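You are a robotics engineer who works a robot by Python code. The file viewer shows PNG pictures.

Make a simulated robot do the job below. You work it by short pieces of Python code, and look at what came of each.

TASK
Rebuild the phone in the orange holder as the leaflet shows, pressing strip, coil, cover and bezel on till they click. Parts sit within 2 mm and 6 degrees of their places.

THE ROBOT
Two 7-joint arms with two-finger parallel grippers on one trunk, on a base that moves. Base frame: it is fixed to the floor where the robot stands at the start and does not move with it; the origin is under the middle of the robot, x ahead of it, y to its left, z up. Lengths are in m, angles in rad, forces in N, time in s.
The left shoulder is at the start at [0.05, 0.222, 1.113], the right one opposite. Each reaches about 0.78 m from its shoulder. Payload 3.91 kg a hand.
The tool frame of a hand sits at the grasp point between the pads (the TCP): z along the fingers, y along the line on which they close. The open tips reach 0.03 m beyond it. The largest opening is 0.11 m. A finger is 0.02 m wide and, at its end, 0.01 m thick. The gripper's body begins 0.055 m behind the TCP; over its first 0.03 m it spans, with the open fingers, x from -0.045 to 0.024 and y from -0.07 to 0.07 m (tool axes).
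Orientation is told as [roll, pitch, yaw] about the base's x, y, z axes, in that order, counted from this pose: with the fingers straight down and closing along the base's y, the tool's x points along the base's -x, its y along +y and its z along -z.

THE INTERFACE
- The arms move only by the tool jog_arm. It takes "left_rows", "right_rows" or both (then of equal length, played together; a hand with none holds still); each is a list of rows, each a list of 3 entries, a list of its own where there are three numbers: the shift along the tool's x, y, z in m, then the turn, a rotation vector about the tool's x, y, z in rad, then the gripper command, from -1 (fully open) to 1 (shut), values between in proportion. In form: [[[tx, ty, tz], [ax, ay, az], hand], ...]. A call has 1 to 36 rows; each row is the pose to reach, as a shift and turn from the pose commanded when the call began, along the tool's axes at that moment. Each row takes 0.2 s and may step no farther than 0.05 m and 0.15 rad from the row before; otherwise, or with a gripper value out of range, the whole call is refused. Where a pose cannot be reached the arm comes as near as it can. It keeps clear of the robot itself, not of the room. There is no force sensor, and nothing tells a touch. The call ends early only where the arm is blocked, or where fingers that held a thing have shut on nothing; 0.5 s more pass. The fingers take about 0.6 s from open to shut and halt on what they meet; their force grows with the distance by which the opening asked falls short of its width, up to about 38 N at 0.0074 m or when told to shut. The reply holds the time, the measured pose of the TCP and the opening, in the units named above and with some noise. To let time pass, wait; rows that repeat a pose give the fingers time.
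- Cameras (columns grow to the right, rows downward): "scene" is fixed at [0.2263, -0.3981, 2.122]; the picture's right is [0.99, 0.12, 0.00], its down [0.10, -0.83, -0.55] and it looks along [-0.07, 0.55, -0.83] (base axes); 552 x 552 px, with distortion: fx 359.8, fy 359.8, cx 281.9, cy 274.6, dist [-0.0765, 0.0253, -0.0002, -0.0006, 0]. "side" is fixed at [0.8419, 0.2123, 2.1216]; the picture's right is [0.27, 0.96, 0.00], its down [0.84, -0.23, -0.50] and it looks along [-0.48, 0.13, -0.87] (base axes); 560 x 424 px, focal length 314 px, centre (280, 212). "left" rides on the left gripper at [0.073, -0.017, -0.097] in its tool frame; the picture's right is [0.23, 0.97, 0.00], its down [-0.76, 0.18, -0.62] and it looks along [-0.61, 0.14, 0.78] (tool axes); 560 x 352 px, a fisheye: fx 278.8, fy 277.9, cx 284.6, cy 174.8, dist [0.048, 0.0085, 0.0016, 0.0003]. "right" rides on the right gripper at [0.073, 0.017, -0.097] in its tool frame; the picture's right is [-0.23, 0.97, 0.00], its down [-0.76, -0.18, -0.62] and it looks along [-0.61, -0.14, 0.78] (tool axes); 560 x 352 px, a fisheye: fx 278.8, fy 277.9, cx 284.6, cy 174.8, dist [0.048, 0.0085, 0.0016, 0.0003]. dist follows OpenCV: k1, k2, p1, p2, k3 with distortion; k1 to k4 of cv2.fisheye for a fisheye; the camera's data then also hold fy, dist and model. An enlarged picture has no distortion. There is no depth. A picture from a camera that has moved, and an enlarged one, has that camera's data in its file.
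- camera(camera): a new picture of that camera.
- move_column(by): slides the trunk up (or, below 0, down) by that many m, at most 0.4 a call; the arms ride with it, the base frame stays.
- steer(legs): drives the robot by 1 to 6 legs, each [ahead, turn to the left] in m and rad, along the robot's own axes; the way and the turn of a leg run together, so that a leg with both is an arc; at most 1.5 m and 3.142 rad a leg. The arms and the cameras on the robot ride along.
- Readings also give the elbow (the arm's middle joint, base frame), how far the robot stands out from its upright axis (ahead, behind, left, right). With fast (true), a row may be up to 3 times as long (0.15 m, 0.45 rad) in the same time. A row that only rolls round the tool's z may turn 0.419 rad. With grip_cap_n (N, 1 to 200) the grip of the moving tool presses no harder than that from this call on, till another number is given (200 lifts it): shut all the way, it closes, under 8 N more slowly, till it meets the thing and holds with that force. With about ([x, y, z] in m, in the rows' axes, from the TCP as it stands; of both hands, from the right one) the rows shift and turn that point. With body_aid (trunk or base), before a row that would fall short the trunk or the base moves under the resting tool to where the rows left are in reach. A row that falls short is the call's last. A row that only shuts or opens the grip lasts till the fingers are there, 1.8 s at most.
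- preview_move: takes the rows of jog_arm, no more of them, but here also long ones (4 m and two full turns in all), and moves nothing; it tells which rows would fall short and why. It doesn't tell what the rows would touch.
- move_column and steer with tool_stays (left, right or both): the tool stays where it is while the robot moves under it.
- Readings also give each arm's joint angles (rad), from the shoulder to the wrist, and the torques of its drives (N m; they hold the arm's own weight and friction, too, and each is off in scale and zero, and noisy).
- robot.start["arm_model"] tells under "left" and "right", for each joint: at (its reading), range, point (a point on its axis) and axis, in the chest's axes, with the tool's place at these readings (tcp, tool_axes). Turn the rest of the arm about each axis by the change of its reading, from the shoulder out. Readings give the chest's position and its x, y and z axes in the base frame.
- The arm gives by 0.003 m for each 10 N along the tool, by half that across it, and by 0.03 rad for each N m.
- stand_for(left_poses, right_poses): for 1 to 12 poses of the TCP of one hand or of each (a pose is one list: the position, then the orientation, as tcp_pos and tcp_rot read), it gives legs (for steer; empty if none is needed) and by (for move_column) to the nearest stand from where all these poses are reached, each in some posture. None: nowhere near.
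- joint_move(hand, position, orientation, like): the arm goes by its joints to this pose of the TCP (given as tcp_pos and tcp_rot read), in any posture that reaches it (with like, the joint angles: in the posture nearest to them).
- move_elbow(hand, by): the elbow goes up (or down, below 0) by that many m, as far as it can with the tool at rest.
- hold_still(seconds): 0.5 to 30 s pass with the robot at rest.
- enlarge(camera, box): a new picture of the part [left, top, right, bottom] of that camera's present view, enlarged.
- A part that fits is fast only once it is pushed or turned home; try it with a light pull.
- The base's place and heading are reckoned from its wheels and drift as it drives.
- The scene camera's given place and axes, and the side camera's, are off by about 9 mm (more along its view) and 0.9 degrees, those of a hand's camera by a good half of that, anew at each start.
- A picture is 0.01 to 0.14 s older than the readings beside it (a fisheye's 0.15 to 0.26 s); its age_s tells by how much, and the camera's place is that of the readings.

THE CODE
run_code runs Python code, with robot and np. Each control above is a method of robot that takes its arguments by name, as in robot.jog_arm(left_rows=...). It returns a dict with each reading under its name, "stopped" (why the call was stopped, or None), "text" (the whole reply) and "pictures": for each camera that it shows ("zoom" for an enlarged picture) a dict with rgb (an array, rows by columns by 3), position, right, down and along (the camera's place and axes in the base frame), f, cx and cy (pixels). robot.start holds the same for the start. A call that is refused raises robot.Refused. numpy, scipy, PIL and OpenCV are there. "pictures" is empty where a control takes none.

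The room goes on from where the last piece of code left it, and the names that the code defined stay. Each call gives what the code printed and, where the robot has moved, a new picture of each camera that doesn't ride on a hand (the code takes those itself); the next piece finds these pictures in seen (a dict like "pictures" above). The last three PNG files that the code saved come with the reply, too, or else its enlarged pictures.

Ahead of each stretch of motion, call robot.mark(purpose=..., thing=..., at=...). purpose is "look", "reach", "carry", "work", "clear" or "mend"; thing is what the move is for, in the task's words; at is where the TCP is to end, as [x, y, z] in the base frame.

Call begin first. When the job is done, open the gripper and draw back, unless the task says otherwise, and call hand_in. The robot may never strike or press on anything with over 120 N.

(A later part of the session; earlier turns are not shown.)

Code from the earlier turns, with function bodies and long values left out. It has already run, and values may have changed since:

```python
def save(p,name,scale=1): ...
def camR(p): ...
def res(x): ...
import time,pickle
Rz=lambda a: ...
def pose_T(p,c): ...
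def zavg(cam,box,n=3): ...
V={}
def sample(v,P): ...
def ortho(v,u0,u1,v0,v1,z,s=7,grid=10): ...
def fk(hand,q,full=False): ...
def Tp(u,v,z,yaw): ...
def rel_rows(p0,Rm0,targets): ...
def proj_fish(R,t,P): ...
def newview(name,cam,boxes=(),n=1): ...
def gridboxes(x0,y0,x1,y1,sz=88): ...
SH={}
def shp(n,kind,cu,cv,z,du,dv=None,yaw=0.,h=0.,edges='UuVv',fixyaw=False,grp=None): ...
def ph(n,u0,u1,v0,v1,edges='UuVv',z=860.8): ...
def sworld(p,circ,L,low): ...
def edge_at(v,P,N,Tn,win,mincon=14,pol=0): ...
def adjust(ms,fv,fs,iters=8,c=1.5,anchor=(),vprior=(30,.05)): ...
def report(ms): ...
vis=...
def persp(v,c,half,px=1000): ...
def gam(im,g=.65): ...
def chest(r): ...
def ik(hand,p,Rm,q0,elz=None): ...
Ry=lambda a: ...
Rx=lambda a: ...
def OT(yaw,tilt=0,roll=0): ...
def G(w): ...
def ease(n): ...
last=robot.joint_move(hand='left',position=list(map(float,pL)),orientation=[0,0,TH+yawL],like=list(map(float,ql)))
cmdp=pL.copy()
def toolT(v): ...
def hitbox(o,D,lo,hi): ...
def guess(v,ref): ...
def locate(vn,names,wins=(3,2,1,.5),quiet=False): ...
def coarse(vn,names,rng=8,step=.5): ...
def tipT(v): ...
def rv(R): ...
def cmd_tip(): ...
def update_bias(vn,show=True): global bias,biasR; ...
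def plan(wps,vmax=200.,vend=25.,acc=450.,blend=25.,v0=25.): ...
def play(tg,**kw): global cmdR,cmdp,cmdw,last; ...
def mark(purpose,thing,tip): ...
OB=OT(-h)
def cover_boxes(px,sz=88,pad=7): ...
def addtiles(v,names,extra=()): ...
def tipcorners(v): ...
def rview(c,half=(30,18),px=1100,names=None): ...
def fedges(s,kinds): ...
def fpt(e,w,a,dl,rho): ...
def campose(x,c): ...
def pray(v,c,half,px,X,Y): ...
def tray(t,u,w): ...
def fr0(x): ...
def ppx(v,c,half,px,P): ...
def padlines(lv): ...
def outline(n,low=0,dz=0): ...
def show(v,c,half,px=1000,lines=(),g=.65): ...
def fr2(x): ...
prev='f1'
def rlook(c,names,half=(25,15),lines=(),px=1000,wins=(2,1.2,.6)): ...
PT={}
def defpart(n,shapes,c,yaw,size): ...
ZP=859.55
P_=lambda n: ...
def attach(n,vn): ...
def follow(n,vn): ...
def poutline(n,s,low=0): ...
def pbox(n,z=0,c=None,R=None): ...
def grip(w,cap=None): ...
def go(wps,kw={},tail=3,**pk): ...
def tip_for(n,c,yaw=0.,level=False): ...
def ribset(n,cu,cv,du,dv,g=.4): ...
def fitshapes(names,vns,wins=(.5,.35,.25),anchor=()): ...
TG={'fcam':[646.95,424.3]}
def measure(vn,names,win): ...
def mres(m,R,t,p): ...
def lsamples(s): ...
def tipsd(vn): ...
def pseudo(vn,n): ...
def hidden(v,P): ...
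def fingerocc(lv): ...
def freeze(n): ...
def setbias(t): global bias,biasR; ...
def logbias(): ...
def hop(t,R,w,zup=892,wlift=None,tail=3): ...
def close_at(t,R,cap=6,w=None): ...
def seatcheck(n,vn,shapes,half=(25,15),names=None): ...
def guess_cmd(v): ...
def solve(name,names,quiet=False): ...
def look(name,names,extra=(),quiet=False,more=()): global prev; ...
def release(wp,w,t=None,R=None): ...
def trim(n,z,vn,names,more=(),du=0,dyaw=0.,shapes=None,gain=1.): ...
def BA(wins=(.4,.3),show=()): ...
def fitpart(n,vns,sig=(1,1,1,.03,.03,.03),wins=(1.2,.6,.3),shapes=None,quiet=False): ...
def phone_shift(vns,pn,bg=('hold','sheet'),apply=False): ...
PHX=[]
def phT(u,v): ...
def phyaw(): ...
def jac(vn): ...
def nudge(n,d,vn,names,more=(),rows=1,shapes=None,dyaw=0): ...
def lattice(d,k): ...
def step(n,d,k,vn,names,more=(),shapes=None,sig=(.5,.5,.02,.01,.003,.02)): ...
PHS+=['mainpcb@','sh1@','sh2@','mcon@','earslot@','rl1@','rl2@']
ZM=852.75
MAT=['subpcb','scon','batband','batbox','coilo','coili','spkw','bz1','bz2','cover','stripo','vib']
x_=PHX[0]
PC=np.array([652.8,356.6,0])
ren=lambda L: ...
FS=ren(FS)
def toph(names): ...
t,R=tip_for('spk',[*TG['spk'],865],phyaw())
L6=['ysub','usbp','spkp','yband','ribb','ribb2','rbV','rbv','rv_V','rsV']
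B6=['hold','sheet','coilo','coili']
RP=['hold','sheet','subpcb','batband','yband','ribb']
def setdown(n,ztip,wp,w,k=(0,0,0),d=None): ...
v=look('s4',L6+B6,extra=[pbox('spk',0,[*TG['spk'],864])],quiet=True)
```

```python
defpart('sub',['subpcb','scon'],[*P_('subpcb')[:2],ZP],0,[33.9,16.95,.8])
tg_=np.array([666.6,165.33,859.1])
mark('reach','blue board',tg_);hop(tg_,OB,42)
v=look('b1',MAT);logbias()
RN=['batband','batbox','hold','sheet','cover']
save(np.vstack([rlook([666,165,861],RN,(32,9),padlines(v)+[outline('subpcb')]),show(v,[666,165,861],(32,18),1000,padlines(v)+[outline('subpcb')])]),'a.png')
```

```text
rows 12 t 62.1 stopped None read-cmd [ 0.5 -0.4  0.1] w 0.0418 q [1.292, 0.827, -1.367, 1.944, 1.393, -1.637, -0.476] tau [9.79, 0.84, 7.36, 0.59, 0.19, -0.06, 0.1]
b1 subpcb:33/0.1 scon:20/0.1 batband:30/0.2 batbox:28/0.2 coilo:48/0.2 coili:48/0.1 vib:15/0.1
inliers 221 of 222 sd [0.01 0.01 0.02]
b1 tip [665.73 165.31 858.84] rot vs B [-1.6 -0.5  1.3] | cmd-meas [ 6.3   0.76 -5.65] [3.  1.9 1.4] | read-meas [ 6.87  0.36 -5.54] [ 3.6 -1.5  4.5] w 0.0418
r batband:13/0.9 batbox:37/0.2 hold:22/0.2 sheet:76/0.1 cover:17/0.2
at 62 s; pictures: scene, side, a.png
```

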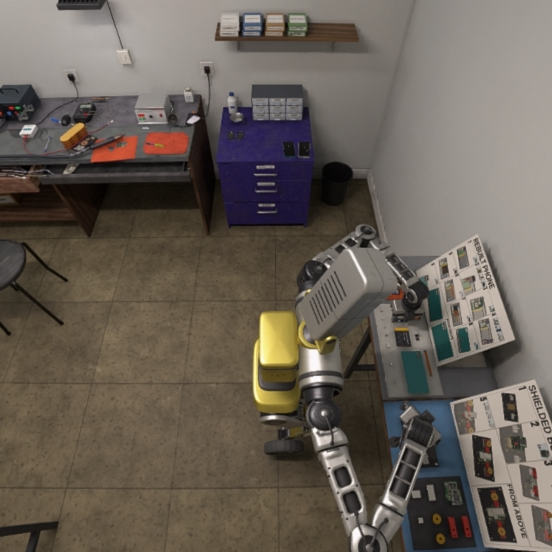

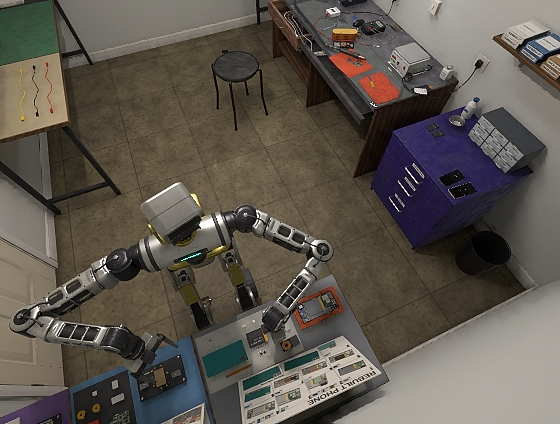

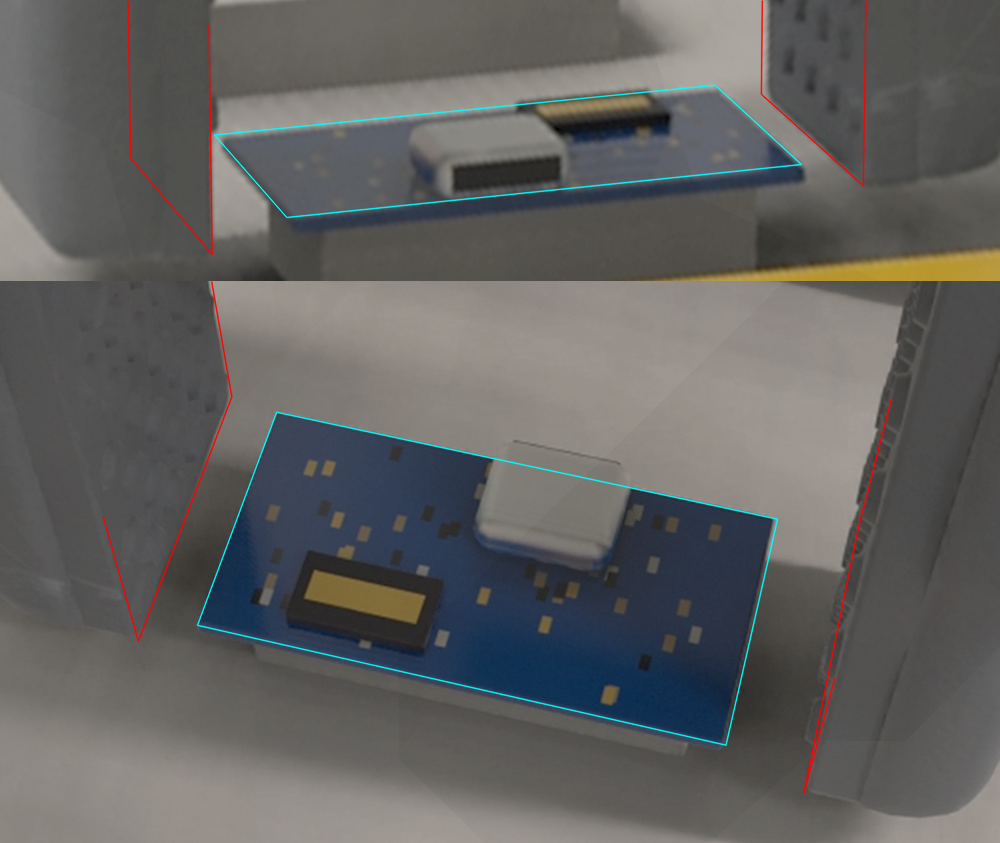

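```python
def close_step(d,cap=6,k=(0,0,0)):
    p1,R1,w=lattice(d,k);play(([(p1,R1,w)] if np.any(d) or np.any(k) else [])+[(p1,R1,0)],grip_cap_n=cap);time.sleep(1)
P_('subpcb')[[0,3]]=666.61,33.9
defpart('sub',['subpcb','scon'],[*P_('subpcb')[:2],ZP],0,[33.9,16.95,.8])
close_step([1,0,0],5)
for n in('subpcb','scon'): MAT.remove(n)
RP.remove('subpcb')
v=look('b2',MAT,more=['subpcb','scon'])
fitpart('sub',['b2'],sig=(.7,.5,.02,.003,.003,.02));attach('sub','b2')
save(show(v,[666,165,861],(28,16),800,padlines(v)+[pbox('sub',1)]),'a.png')
```

```text
rows 2 t 63.7 stopped None read-cmd [ 0.8  0.2 -0.1] w 0.0335 q [1.293, 0.824, -1.367, 1.939, 1.393, -1.637, -0.48] tau [9.94, 0.7, 7.12, 0.29, 0.16, 0.0, 0.13]
b2 batband:26/0.3 batbox:25/0.1 coilo:48/0.2 coili:48/0.1 vib:16/0.1
inliers 162 of 163 sd [0.02 0.01 0.03]
b2 tip [667.11 165.43 858.97] rot vs B [-3.4 -0.2  0.4] | cmd-meas [ 5.92  0.63 -5.77] [4.8 1.6 2.3] | read-meas [ 6.79  0.88 -5.87] [ 5.4 -1.8  5.4] w 0.0335
sub fit [667.04 165.45 859.55] mrad [-1.2  0.1  0.7] moved [0.43 0.11 0.  ] b2.subpcb:17/0.3 b2.scon:20/0.1
 in hand [ 0.02 -0.07 -0.58]
at 64 s; pictures: scene, side, a.png
```

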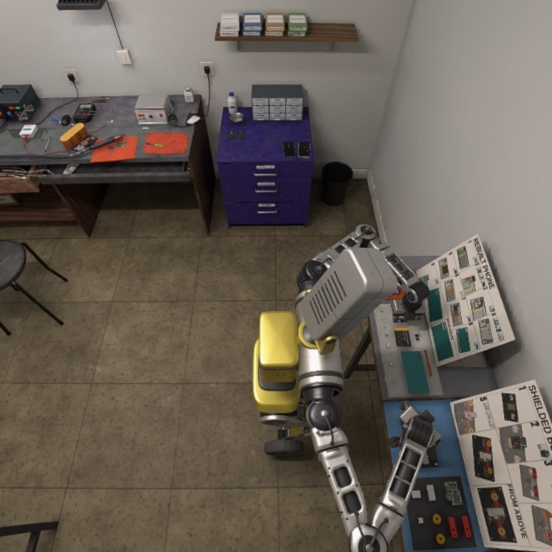

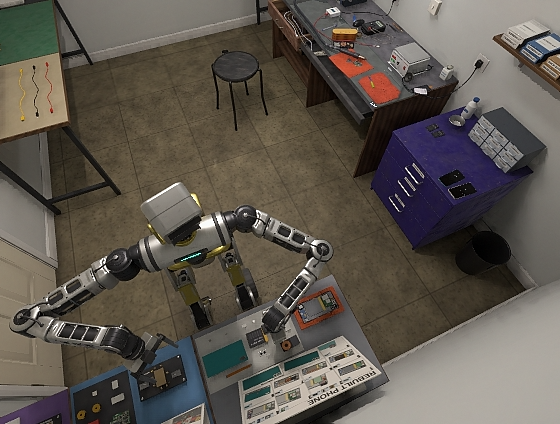

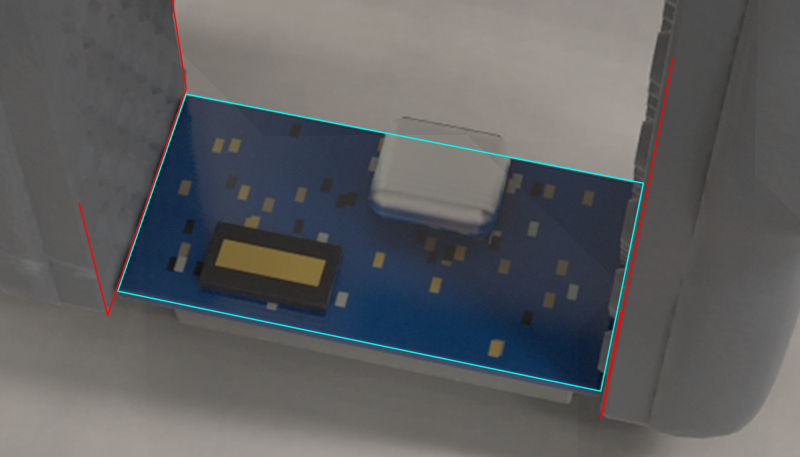

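```python
t,R=tip_for('sub',[*TG['sub'],865],phyaw());t[2]=868.6
mark('carry','blue board',t);hop(t,R,0)
L6=['ysub','yband','ribb','ribb2','rbV','rv_V','rsV']
v=look('b3',L6[1:]+B6,extra=[pbox('sub',0,[*TG['sub'],869]),pbox('spk',1),[663,297,870]]);logbias();follow('sub','b3');phone_shift(['b3'],L6[1:],B6)
rlook([655,292,867],RP,(38,9))
fitpart('sub',['b3','r'],sig=(.5,.5,.15,.01,.005,.02));attach('sub','b3');print('err',PT['sub']['c'][:2]-TG['sub'])
fitpart('spk',['b3','r'],sig=(.5,.5,.5,.05,.05,.02))
save(np.vstack([show(V['r'],[652,294,867],(40,9),1100,padlines(v)+[pbox('sub',1)]),show(v,[650,296,864],(42,22),1100,padlines(v)+[outline('blue'),pbox('sub',1)],.55)]),'a.png')
```

```text
rows 11 t 66.0 stopped None read-cmd [ 0.6 -0.2 -0.3] w 0.0335 q [1.274, 1.19, -1.325, 1.955, 1.457, -1.585, -0.827] tau [7.74, 2.2, 7.06, 0.17, 0.17, -0.04, 0.11]
b3 ribb:50/0.2 ribb2:56/0.2 rbV:56/0.1 rv_V:14/0.1 rsV:27/0.5 hold:60/0.7 sheet:24/0.3
inliers 270 of 287 sd [0.01 0.01 0.02]
b3 tip [656.15 292.42 868.21] rot vs B [ 0.5 -0.6 -6.5] | cmd-meas [ 5.    0.86 -5.26] [2.7 1.3 5.8] | read-meas [ 5.64  0.57 -5.61] [-0.5 -0.4  4.3] w 0.0335
b3 ribb:50/0.1 ribb2:56/0.1 rbV:56/0.1 rv_V:15/0.1 rsV:29/1.0 hold:60/0.1 sheet:24/0.1
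phone shift [-0.1153 -0.1144 -0.2607] [0.0125 0.0209 0.2491]
r hold:21/0.3 sheet:70/0.0 batband:13/0.1 yband:50/0.2 ribb:49/0.2
sub fit [656.12 292.29 868.6 ] mrad [-12.1  -0.7  -8.7] moved [ 0.04 -0.15 -0.18] b3.subpcb:17/0.1 b3.scon:20/0.2 r.subpcb:11/0.7 r.scon:20/0.8
 in hand [-0.13 -0.03 -0.4 ]
err [ 0.2234 -0.1076]
spk fit [628.03 294.68 861.2 ] mrad [ 5.  -5.5 -5. ] moved [ 0.13 -0.04 -0.  ] b3.spkw:17/0.1 r.spkw:29/0.2
at 66 s; pictures: scene, side, a.png
```

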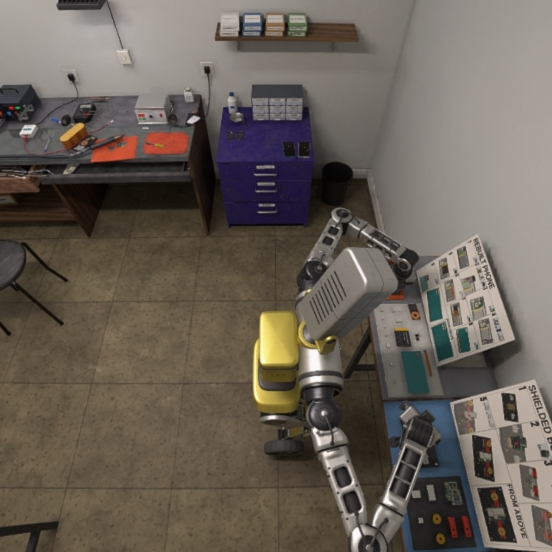

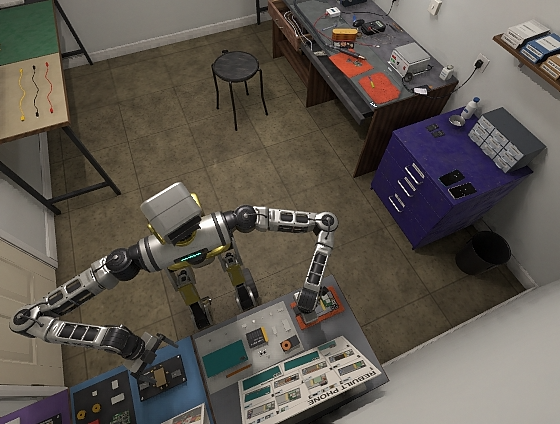

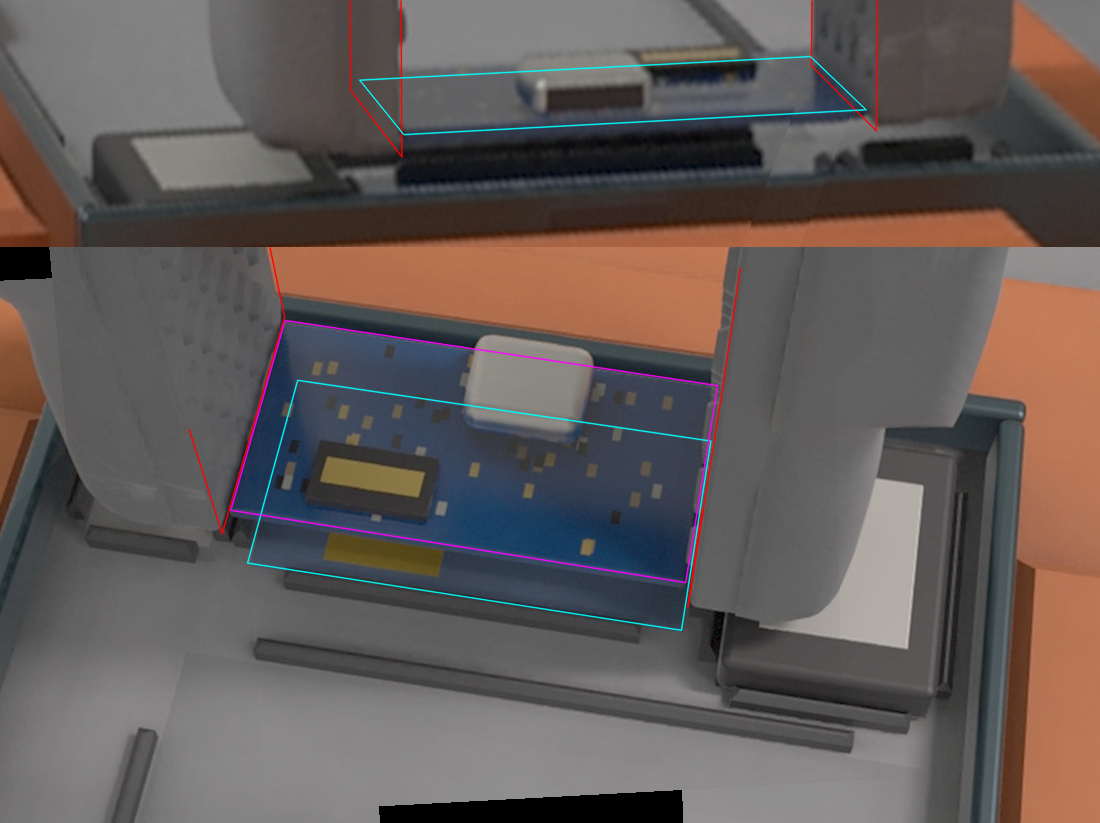

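```python
freeze('spk');PHS.append('spkw@')
setdown('sub',865.9,34,40,k=(0,0,1))
v=look('b4',L6[1:4]+['rv_V']+B6,extra=[pbox('sub',0,[*TG['sub'],862]),[663,297,862]],quiet=True);seatcheck('sub','b4',['subpcb','scon'],(32,18))
```

```text
step [-0.  0. -2.] leaves [ 0.2234 -0.1076] tip z 866.2074885056157
rows 4 t 67.1 stopped None read-cmd [0.5 0.3 1.5] w 0.0399 q [1.271, 1.189, -1.326, 1.953, 1.452, -1.58, -0.819] tau [7.67, 1.94, 7.43, 0.0, 0.18, 0.0, 0.12]
inliers 201 of 208 sd [0.01 0.01 0.02]
b4 tip [656.08 292.8  866.25] rot vs B [-0.1 -1.3  2.2] | cmd-meas [ 5.07  0.48 -5.31] [3.3 2.  5.8] | read-meas [ 5.58  0.74 -3.85] [1.1 0.3 4.6] w 0.0399
r hold:22/0.4 sheet:70/0.0 batband:13/0.1 yband:51/0.1 ribb:56/0.1
sub fit [656.01 292.66 860.98] mrad [ 0.3  2.3 -5.2] moved [0.11 0.26 0.18] b4.subpcb:32/0.1 b4.scon:20/0.1 r.subpcb:22/0.3 r.scon:20/0.4
off [0.11 0.26]
at 67 s; pictures: scene, side, a.png
```

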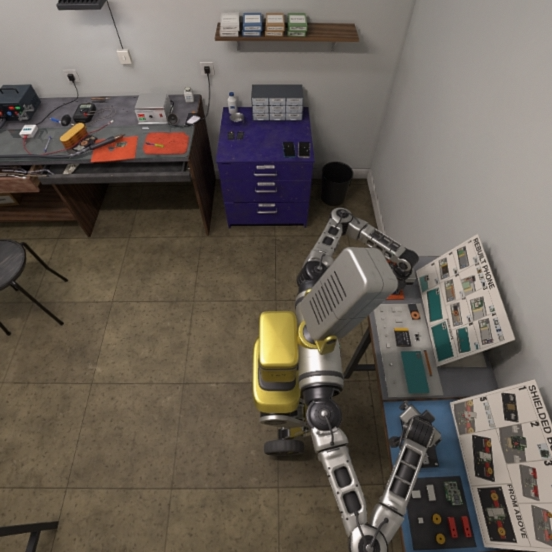

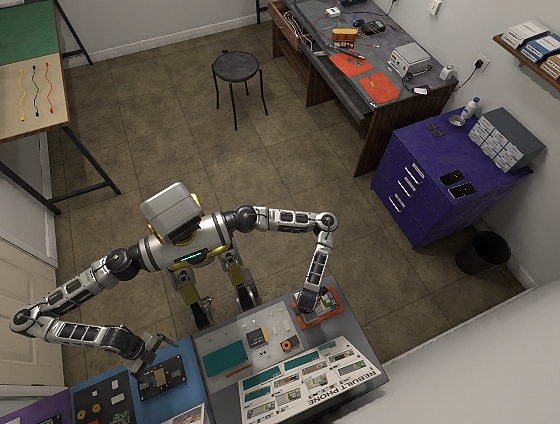

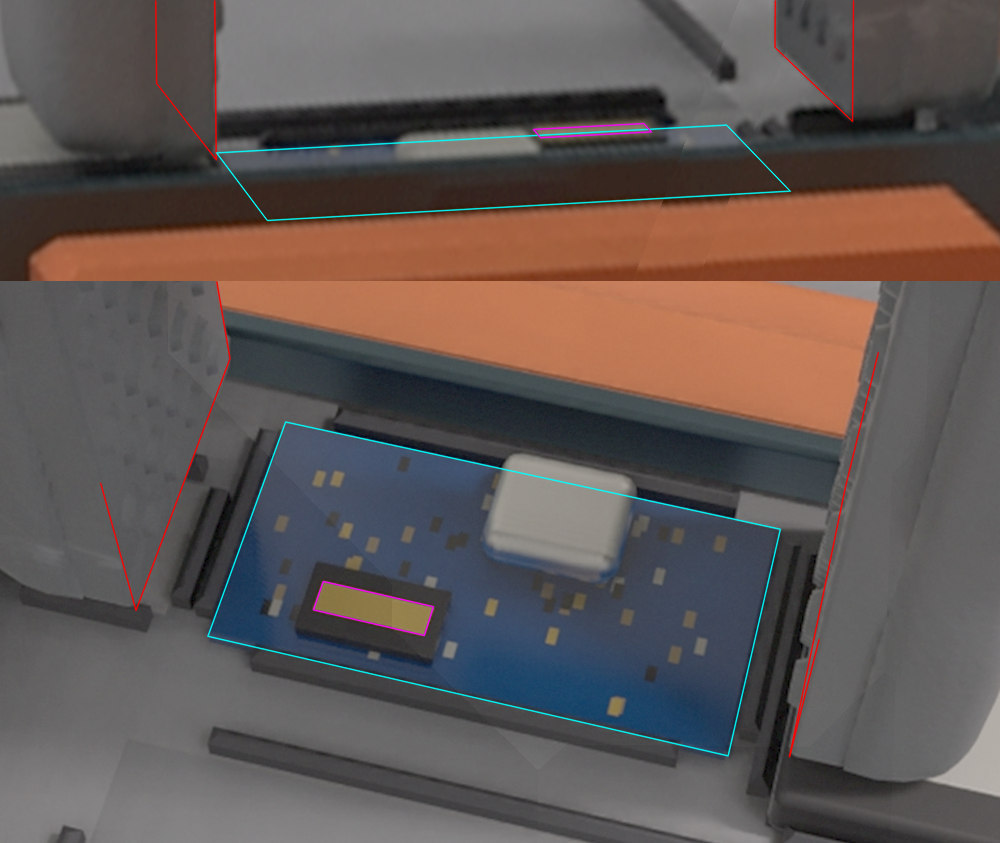

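```python
freeze('sub');PHS+=['subpcb@','scon@']
tg_=np.array([604.9,103.55,860.6])
mark('reach','vibration motor',tg_);hop(tg_,OB,19)
MAT=['batband','batbox','coilo','coili','bz1','bz2','cover','stripo','vib','sheet']
v=look('v1',MAT);logbias()
save(np.vstack([rlook([605,103.5,862],RN,(18,7),padlines(v)+[outline('vib')]),show(v,[605,103.5,862],(18,12),1000,padlines(v)+[outline('vib'),outline('vib',1)])]),'a.png')
```

```text
rows 13 t 69.8 stopped None read-cmd [ 0.5  0.  -0.2] w 0.0185 q [1.286, 0.703, -1.403, 2.14, 1.377, -1.674, -0.168] tau [8.96, 0.9, 6.89, 0.71, 0.19, 0.0, 0.16]
v1 batband:33/0.3 batbox:52/0.5 coilo:48/0.1 coili:48/0.1 bz1:36/0.2 bz2:36/0.2 vib:31/0.3 sheet:15/0.1
inliers 295 of 299 sd [0.01 0.02 0.02]
v1 tip [604.15 104.36 860.  ] rot vs B [ 1.7 -0.4 -4.9] | cmd-meas [ 6.29 -0.14 -5.31] [0.8 1.7 7.1] | read-meas [ 6.84 -0.06 -5.5 ] [ 2.3 -0.6  3.7] w 0.0185
r batband:13/0.9 batbox:36/0.3 hold:22/0.3 sheet:85/0.1 cover:17/0.2
at 70 s; pictures: scene, side, a.png
```

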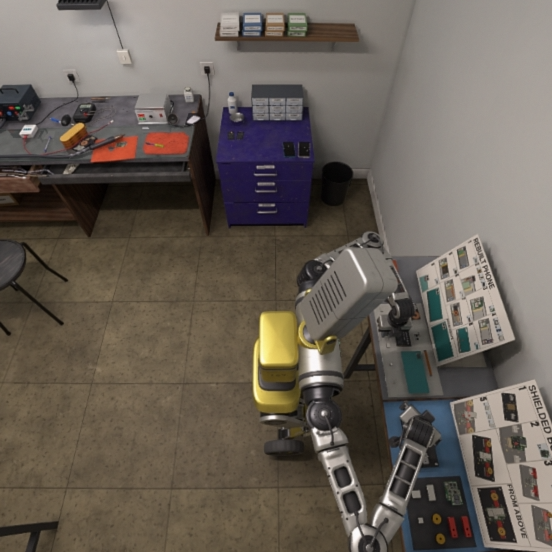

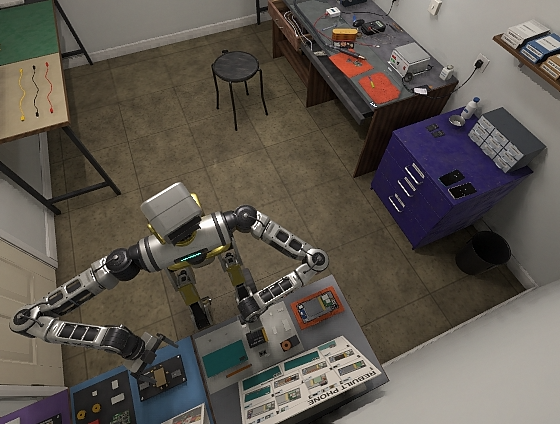

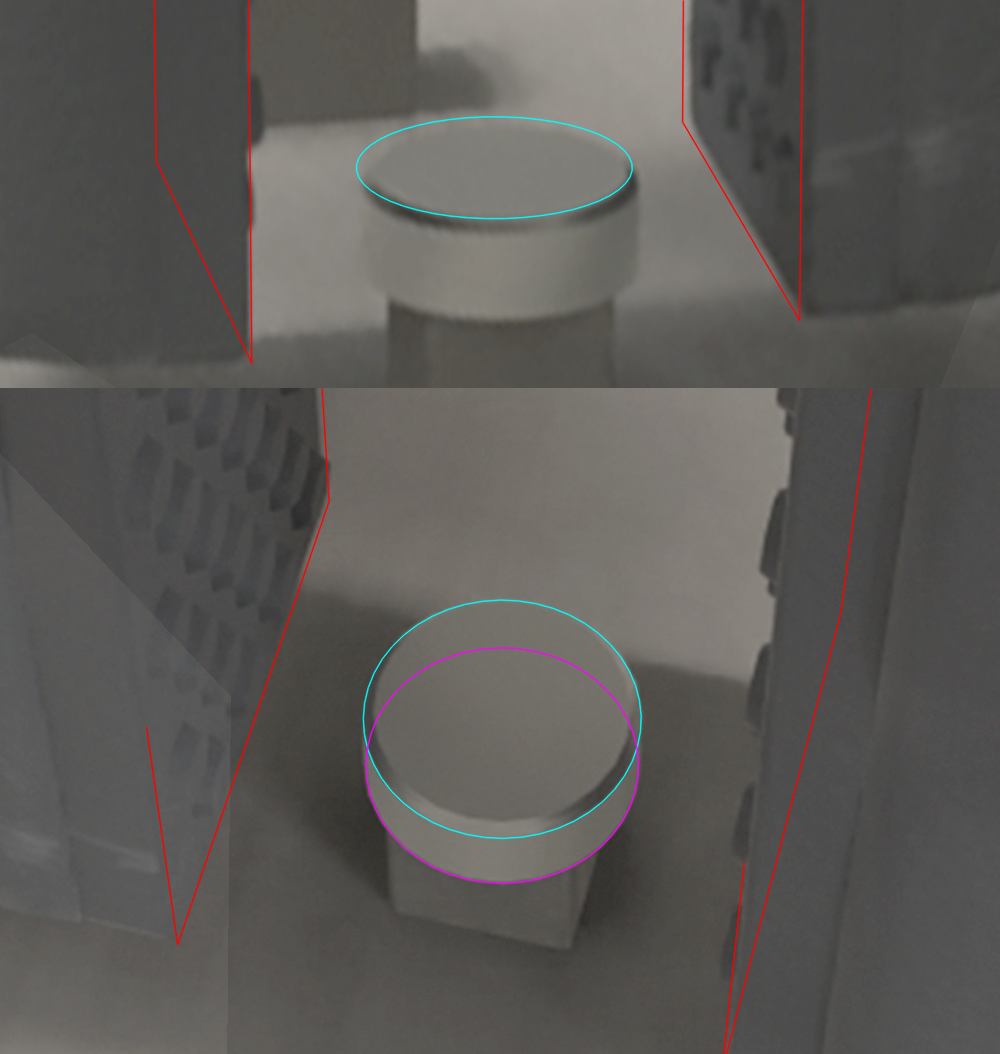

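```python
defpart('vib',['vib'],[604.9,103.78,ZP],0,[9.97,9.97,3.45])
close_step([1,-1,1],5);MAT.remove('vib')
v=look('v2',MAT,more=['vib'],quiet=True)
im=rlook([605,103.5,862],RN,(18,7),padlines(v)+[outline('vib')])
fitpart('vib',['v2'],sig=(.7,.7,.02,.003,.003,.001));attach('vib','v2')
save(np.vstack([im,show(v,[605,103.5,862],(18,12),1000,padlines(v)+[poutline('vib','vib'),poutline('vib','vib',1)])]),'a.png')
```

```text
rows 2 t 70.9 stopped None read-cmd [0.1 0.9 0. ] w 0.0089 q [1.29, 0.698, -1.401, 2.133, 1.379, -1.677, -0.169] tau [8.84, 0.55, 6.61, 0.84, 0.16, 0.01, 0.14]
inliers 269 of 270 sd [0.01 0.02 0.02]
v2 tip [605.96 103.27 861.39] rot vs B [ 2.4 -0.6 -4.5] | cmd-meas [ 5.48 -0.06 -5.7 ] [0.1 2.  6.7] | read-meas [ 5.64  0.84 -5.69] [ 1.5 -1.4  3.3] w 0.0089
r batband:13/1.0 batbox:34/0.3 hold:25/0.3 sheet:85/0.1 cover:17/0.2
vib fit [605.98 103.73 859.55] mrad [ 0.3  0.1 -0. ] moved [ 1.08 -0.05 -0.  ] v2.vib:18/0.6
 in hand [0.45 0.02 1.84]
at 71 s; pictures: scene, side, a.png
```

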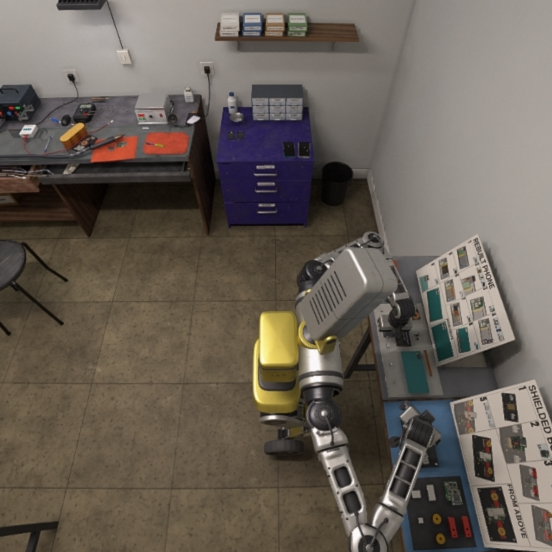

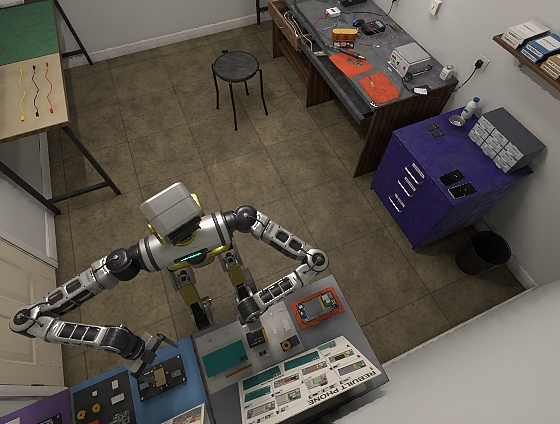

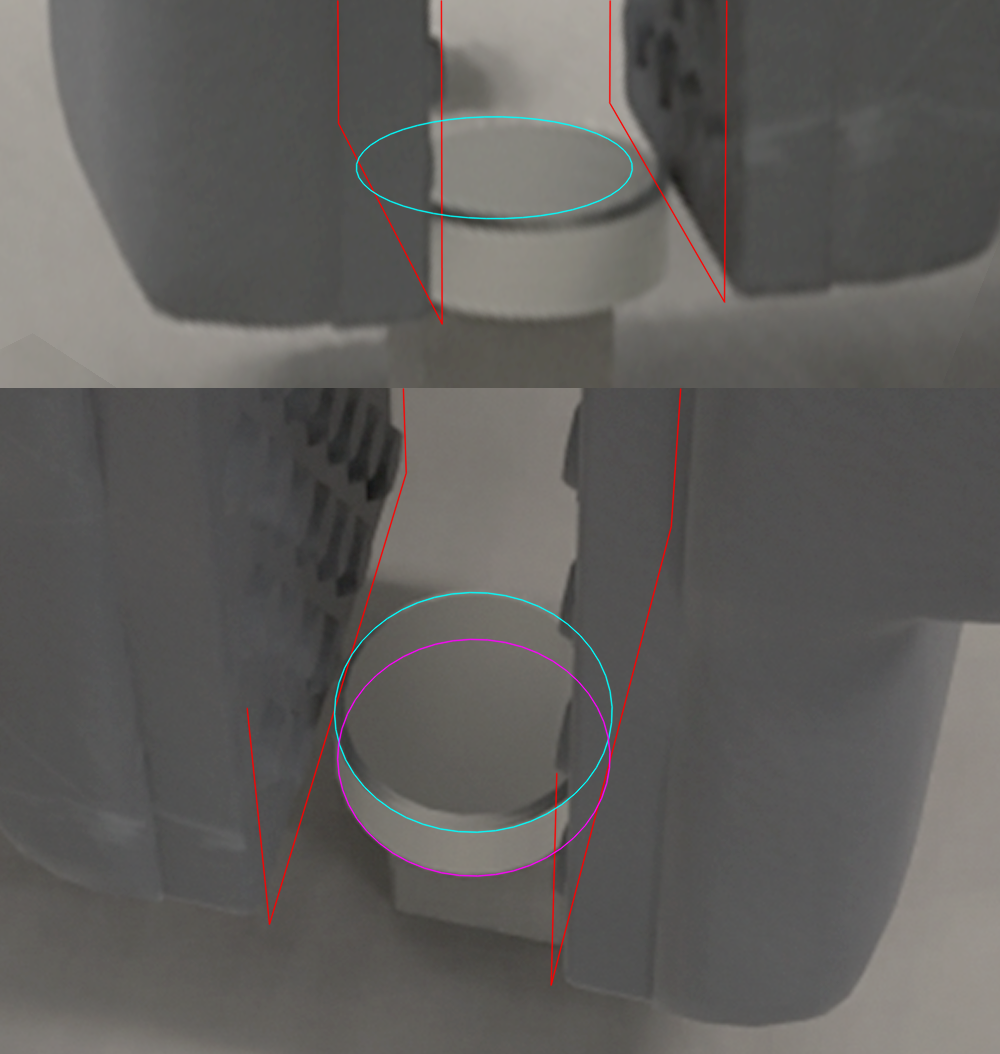

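```python
R=OB;t=np.array([*TG['vib'],865])-R@PT['vib']['hc'];t[2]=869.0
mark('carry','vibration motor',t);hop(t,R,0)
L6=['yband','ribb','ribb2','rv_V','rv_U','spkw@','scon@']
v=look('v3',L6+B6,extra=[pbox('vib',0,[*TG['vib'],867])]);logbias();follow('vib','v3')
rlook([681,295,867],RP,(20,8))
fitpart('vib',['v3'],sig=(.5,.5,.05,.02,.005,.001),wins=(.5,.3));attach('vib','v3');print('err',PT['vib']['c'][:2]-TG['vib'])
L=padlines(v)+[poutline('vib','vib'),poutline('vib','vib',1),outline('rv_V')]
save(np.vstack([show(V['r'],[681,295,868],(18,7),1000,L),show(v,[681,296,866],(18,13),1000,L,.55)]),'a.png')
```

```text
rows 13 t 73.6 stopped None read-cmd [-0.1  0.3  1.3] w 0.0089 q [1.297, 1.124, -1.33, 1.847, 1.452, -1.599, -0.869] tau [9.3, 2.0, 7.42, 0.05, 0.21, -0.09, 0.16]
v3 ribb:44/0.4 ribb2:56/0.1 rv_V:14/0.3 spkw@:44/0.5 scon@:14/0.1 hold:63/0.3 sheet:25/0.4
inliers 242 of 260 sd [0.01 0.02 0.03]
v3 tip [680.83 294.45 868.82] rot vs B [ 1.6 -1.7 -4. ] | cmd-meas [ 5.6   0.84 -5.37] [1.1 2.7 7.2] | read-meas [ 5.6   1.21 -4.02] [3.4 0.7 2.8] w 0.0089
r hold:12/0.8 sheet:70/0.0 batband:13/0.1 yband:68/0.1 ribb:14/0.3
vib fit [680.76 294.91 866.98] mrad [10.5 -0.8  0.5] moved [-0.1   0.01 -0.  ] v3.vib:17/0.6
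 in hand [ 0.46 -0.08  1.84]
err [-0.5472  0.0563]
at 74 s; pictures: scene, side, a.png
```

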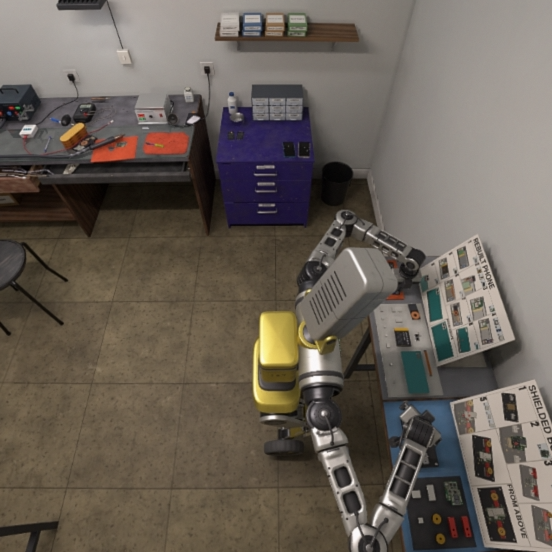

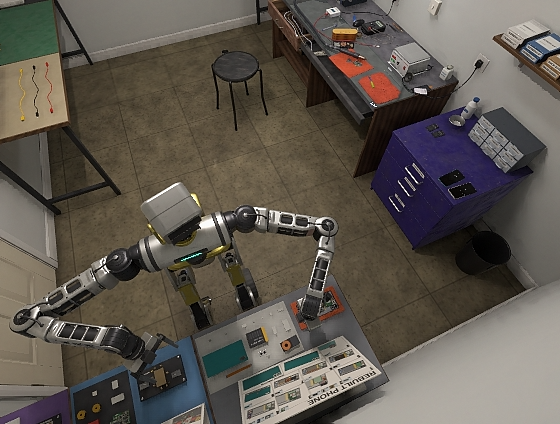

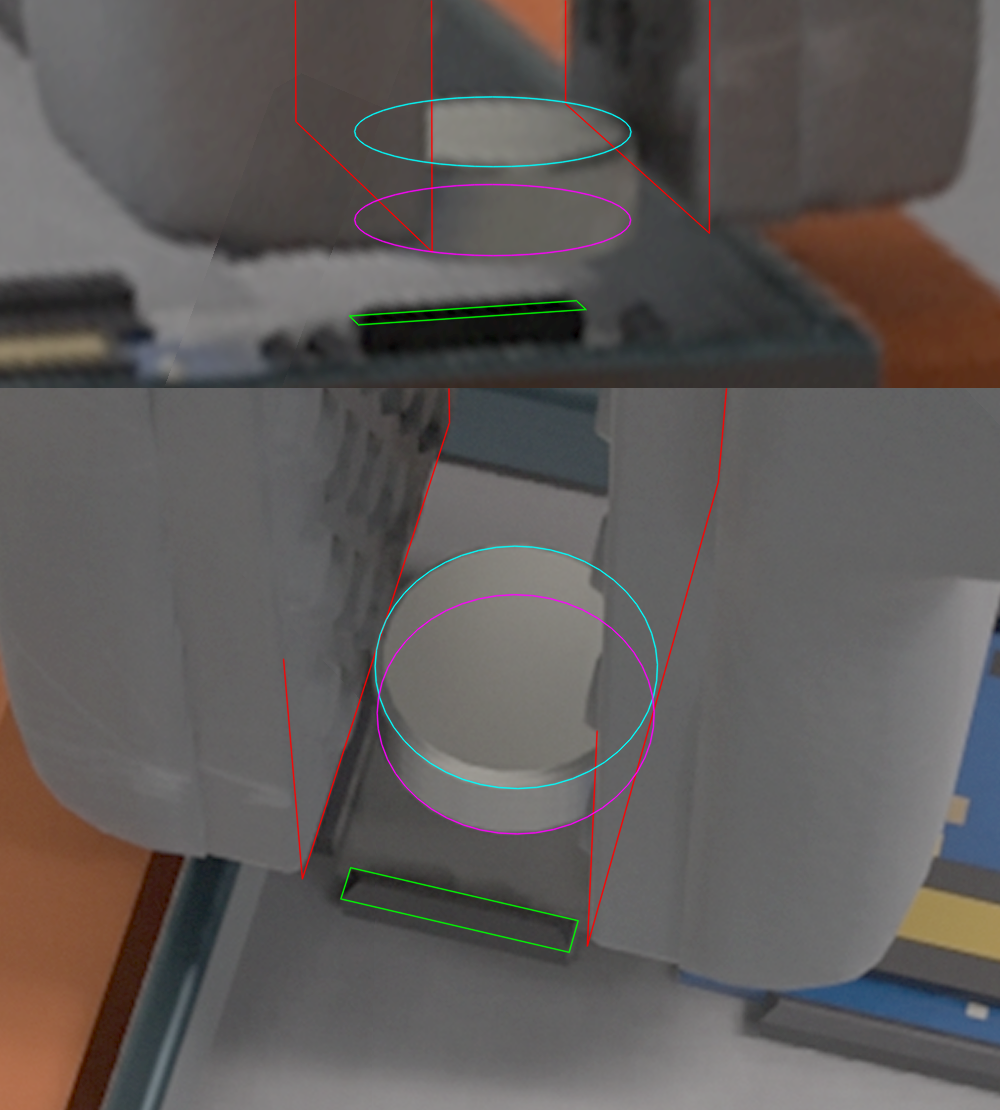

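```python
setdown('vib',866.6,9.6,16,d=np.array([0,0,-2.]))
v=look('v4',L6+B6,extra=[pbox('vib',0,[*TG['vib'],862])],quiet=True);seatcheck('vib','v4',['vib'],(18,13))
```

```text
step [ 0.  0. -2.] leaves [-0.5472  0.0563] tip z 866.8243573792284
rows 4 t 74.5 stopped None read-cmd [-0.  -0.2 -0.6] w 0.0158 q [1.293, 1.124, -1.332, 1.847, 1.449, -1.593, -0.869] tau [8.44, 1.81, 7.31, -0.15, 0.1, 0.02, 0.11]
inliers 236 of 272 sd [0.01 0.02 0.03]
v4 tip [680.91 294.44 867.06] rot vs B [ 1.9 -2.1 -3.7] | cmd-meas [ 5.53  0.84 -5.61] [0.7 3.1 6.9] | read-meas [ 5.59  0.7  -6.16] [3.1 0.1 2.5] w 0.0158
r hold:17/0.2 sheet:70/0.0 batband:13/0.1 yband:65/0.1
vib fit [681.54 294.43 860.26] mrad [ 77.6 -78.6   9.8] moved [ 0.24 -0.42 -0.54] v4.vib:38/0.8 r.vib:25/0.5
off [ 0.24 -0.42]
at 75 s; pictures: scene, side, a.png
```

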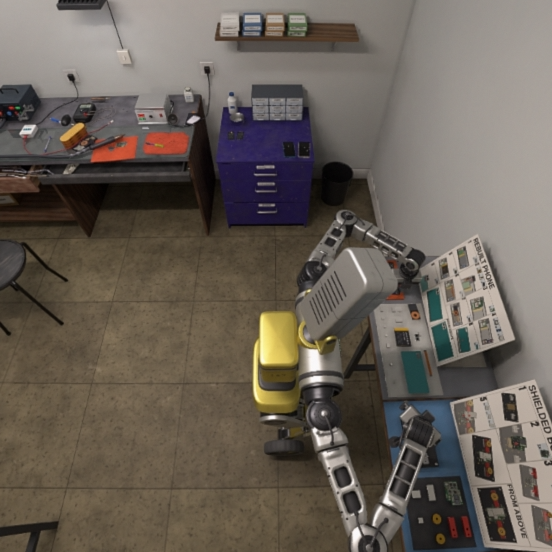

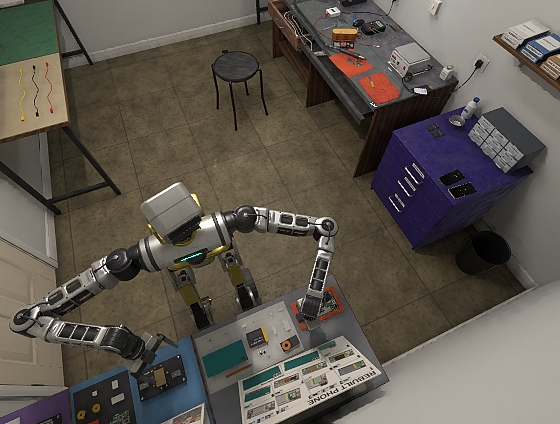

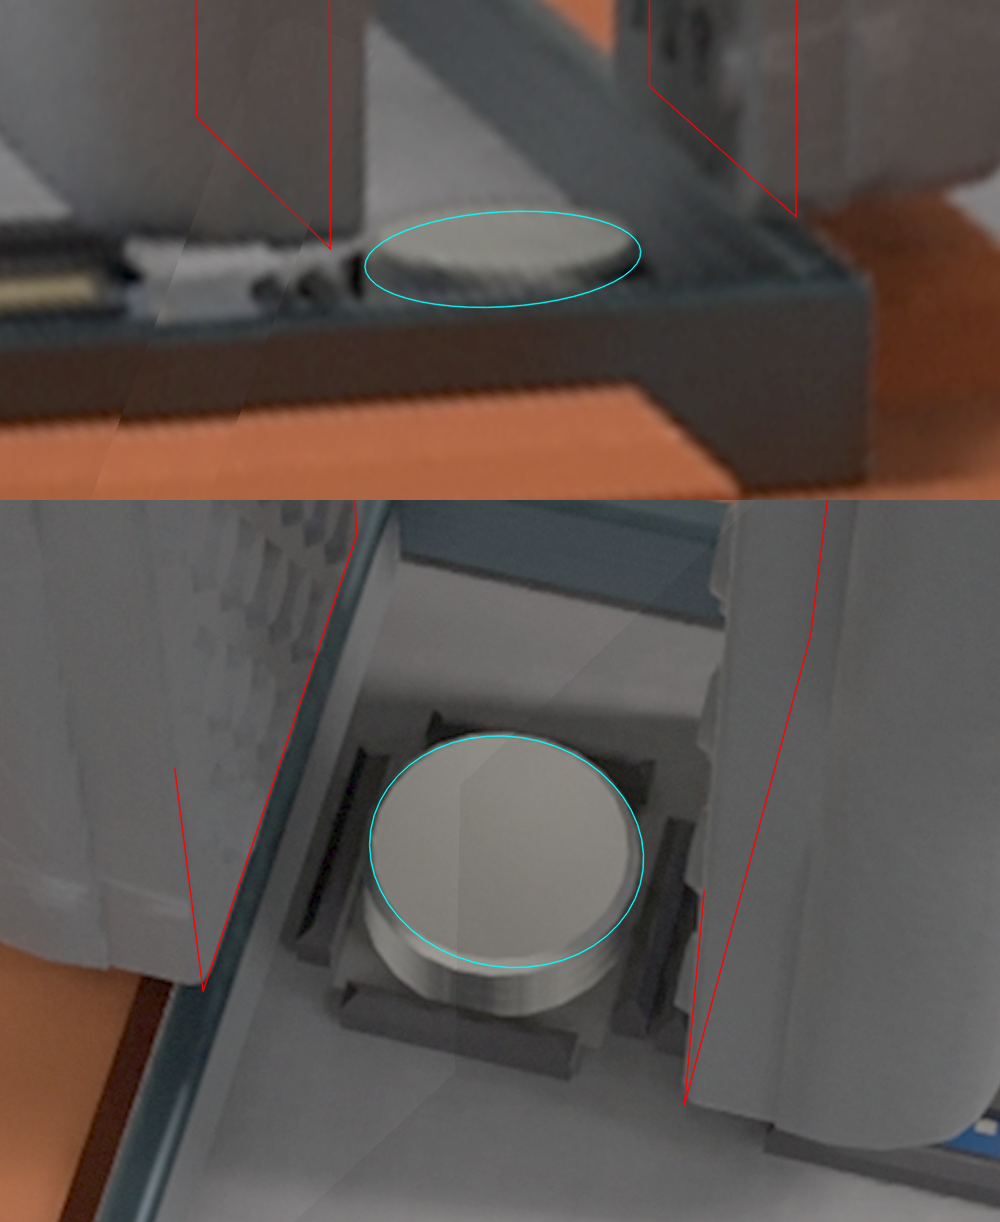

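```python
print(P_('batbox'),P_('batband'))
tg_=np.array([*P_('batbox')[:2],861.3]);Rg=Rz(P_('batband')[5])@OB
mark('reach','battery',tg_);hop(tg_,Rg,65)
MAT=['batband','batbox','coilo','coili','bz1','bz2','cover','stripo','sheet']
v=look('t1',MAT);logbias()
save(np.vstack([rlook([664,94,862],RN,(45,14),padlines(v)+[outline('batbox')]),show(v,[664,94,862],(48,38),1000,padlines(v)+[outline('batbox'),outline('batband')])]),'a.png')
```

```text
[664.0421  94.0067 863.2142  55.523   73.4293  -0.0303   2.9673] [665.21   125.4572 863.5439  54.7701  10.377   -0.0303   0.    ]
rows 13 t 77.2 stopped None read-cmd [-0.4  0.5 -0.9] w 0.0657 q [1.312, 0.613, -1.388, 1.89, 1.379, -1.667, -0.353] tau [10.14, 0.54, 7.29, 1.02, 0.16, -0.07, 0.09]
t1 batband:42/0.4 batbox:79/0.3 coilo:35/0.2 coili:48/0.1 bz1:36/0.3 bz2:14/0.2 sheet:14/0.8
inliers 255 of 268 sd [0.01 0.01 0.01]
t1 tip [663.98  94.76 860.7 ] rot vs B [ -1.4  -4.4 -30.9] | cmd-meas [ 5.76 -0.18 -5.13] [3.2 5.7 3.8] | read-meas [ 5.38  0.24 -6.  ] [0.5 4.4 3.7] w 0.0657
r batband:10/0.9 batbox:24/0.3 hold:14/0.4 sheet:85/0.1 cover:17/0.2
at 77 s; pictures: scene, side, a.png
```

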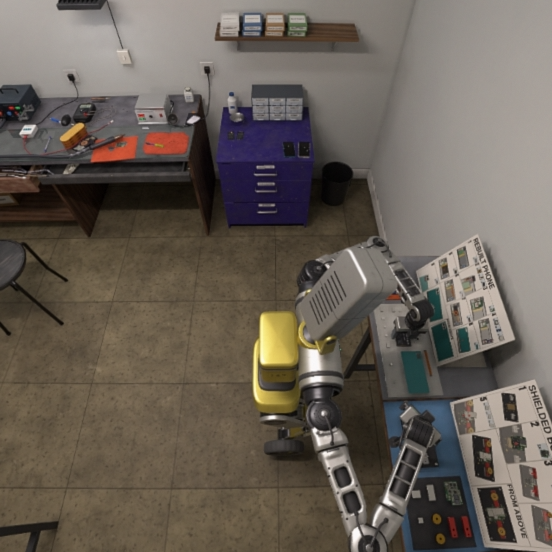

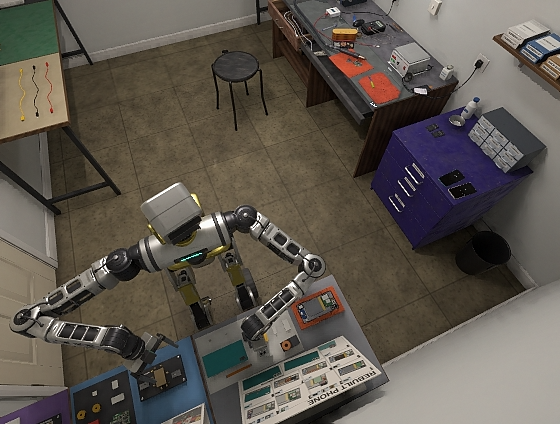

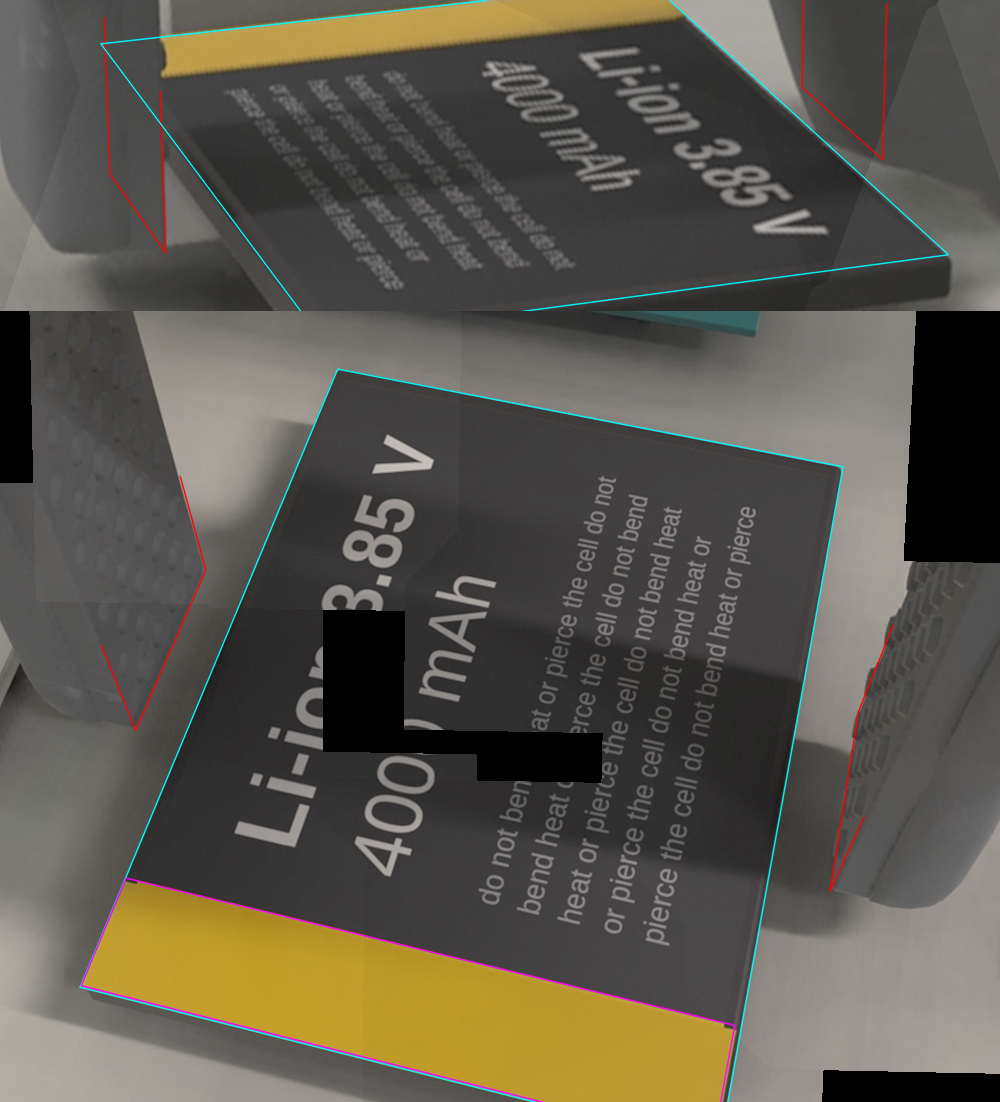

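```python
defpart('bat',['batbox','batband'],[*P_('batbox')[:2],ZP],P_('batband')[5],[55.8,73.75,3.95])
close_step([0,0,0],8)
for n in('batband','batbox'): MAT.remove(n)
RP.remove('batband');RN=['hold','sheet','cover','stripo']
v=look('t2',MAT,more=['batbox','batband'],quiet=True)
fitpart('bat',['t2'],sig=(.7,.7,.2,.003,.003,.01));attach('bat','t2')
assert abs(last['left_grip_width']-.0553)<.001 and abs(PT['bat']['hc'][1])<.4
TG['bat']=phT(647.83,345.6)
t,R=tip_for('bat',[*TG['bat'],865],phyaw());t[2]=870.0
mark('carry','battery',t);hop(t,R,0)
L7=['mainpcb@','sh1@','sh2@','mcon@','rl1@','rl2@','flens@','earslot@']
v=look('t3',L7+['hold','sheet'],extra=[np.linspace(a,b,6) for a,b in zip(pbox('bat',0,[*TG['bat'],872])[:-1],pbox('bat',0,[*TG['bat'],872])[1:])]+[[648,372,872]]);logbias();follow('bat','t3')
rlook([648,345,869],RP[:2]+['cover'],(48,14))
fitpart('bat',['t3','r'],sig=(.5,.5,.2,.01,.005,.01));attach('bat','t3');print('err',PT['bat']['c'][:2]-TG['bat'])
L=padlines(v)+[poutline('bat','batbox'),outline('yband')]
save(np.vstack([show(V['r'],[650,345,869],(50,14),1100,L),show(v,[650,355,866],(52,42),1100,L,.55)]),'a.png')
```

```text
rows 1 t 78.4 stopped None read-cmd [-0.4  0.5 -0.9] w 0.0557 q [1.312, 0.613, -1.388, 1.89, 1.379, -1.667, -0.353] tau [10.27, -0.09, 7.57, 0.56, 0.13, -0.04, 0.1]
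inliers 154 of 154 sd [0.02 0.03 0.02]
t2 tip [664.01  94.76 860.62] rot vs B [ -1.5  -4.5 -30.4] | cmd-meas [ 5.73 -0.19 -5.05] [3.3 5.8 3.4] | read-meas [ 5.36  0.24 -5.92] [0.6 4.5 3.2] w 0.0557
bat fit [663.78  93.93 859.43] mrad [  0.2  -3.  -29. ] moved [-0.26 -0.08 -0.12] t2.batbox:64/0.2 t2.batband:42/0.2
 in hand [-0.83 -0.21  1.19]
rows 14 t 81.3 stopped None read-cmd [ 0.8 -0.5  0.1] w 0.0557 q [1.234, 1.312, -1.279, 1.908, 1.478, -1.569, -0.995] tau [7.1, 3.1, 7.17, -0.04, 0.14, -0.01, 0.09]
t3 mainpcb@:63/0.6 sh1@:59/0.3 sh2@:26/0.5 mcon@:20/0.5 rl1@:33/0.4 rl2@:33/0.3 earslot@:16/1.5 hold:32/0.5 sheet:25/0.1
inliers 270 of 307 sd [0.01 0.01 0.03]
t3 tip [649.08 346.67 870.31] rot vs B [-4.4  2.2 -2.6] | cmd-meas [ 4.23  0.93 -5.84] [ 7.2 -1.6  1. ] | read-meas [ 4.91  0.45 -5.71] [7.4 1.8 2.3] w 0.0557
r hold:25/0.2 sheet:70/0.0 cover:16/0.2
bat fit [648.91 345.75 868.97] mrad [-4.3  0.6 -1.3] moved [ 0.04 -0.08 -0.15] t3.batbox:79/0.3 t3.batband:42/0.2 r.batbox:38/0.3 r.batband:30/0.8
 in hand [-0.91 -0.17  1.34]
err [ 0.835  -0.0182]
at 81 s; pictures: scene, side, a.png
```

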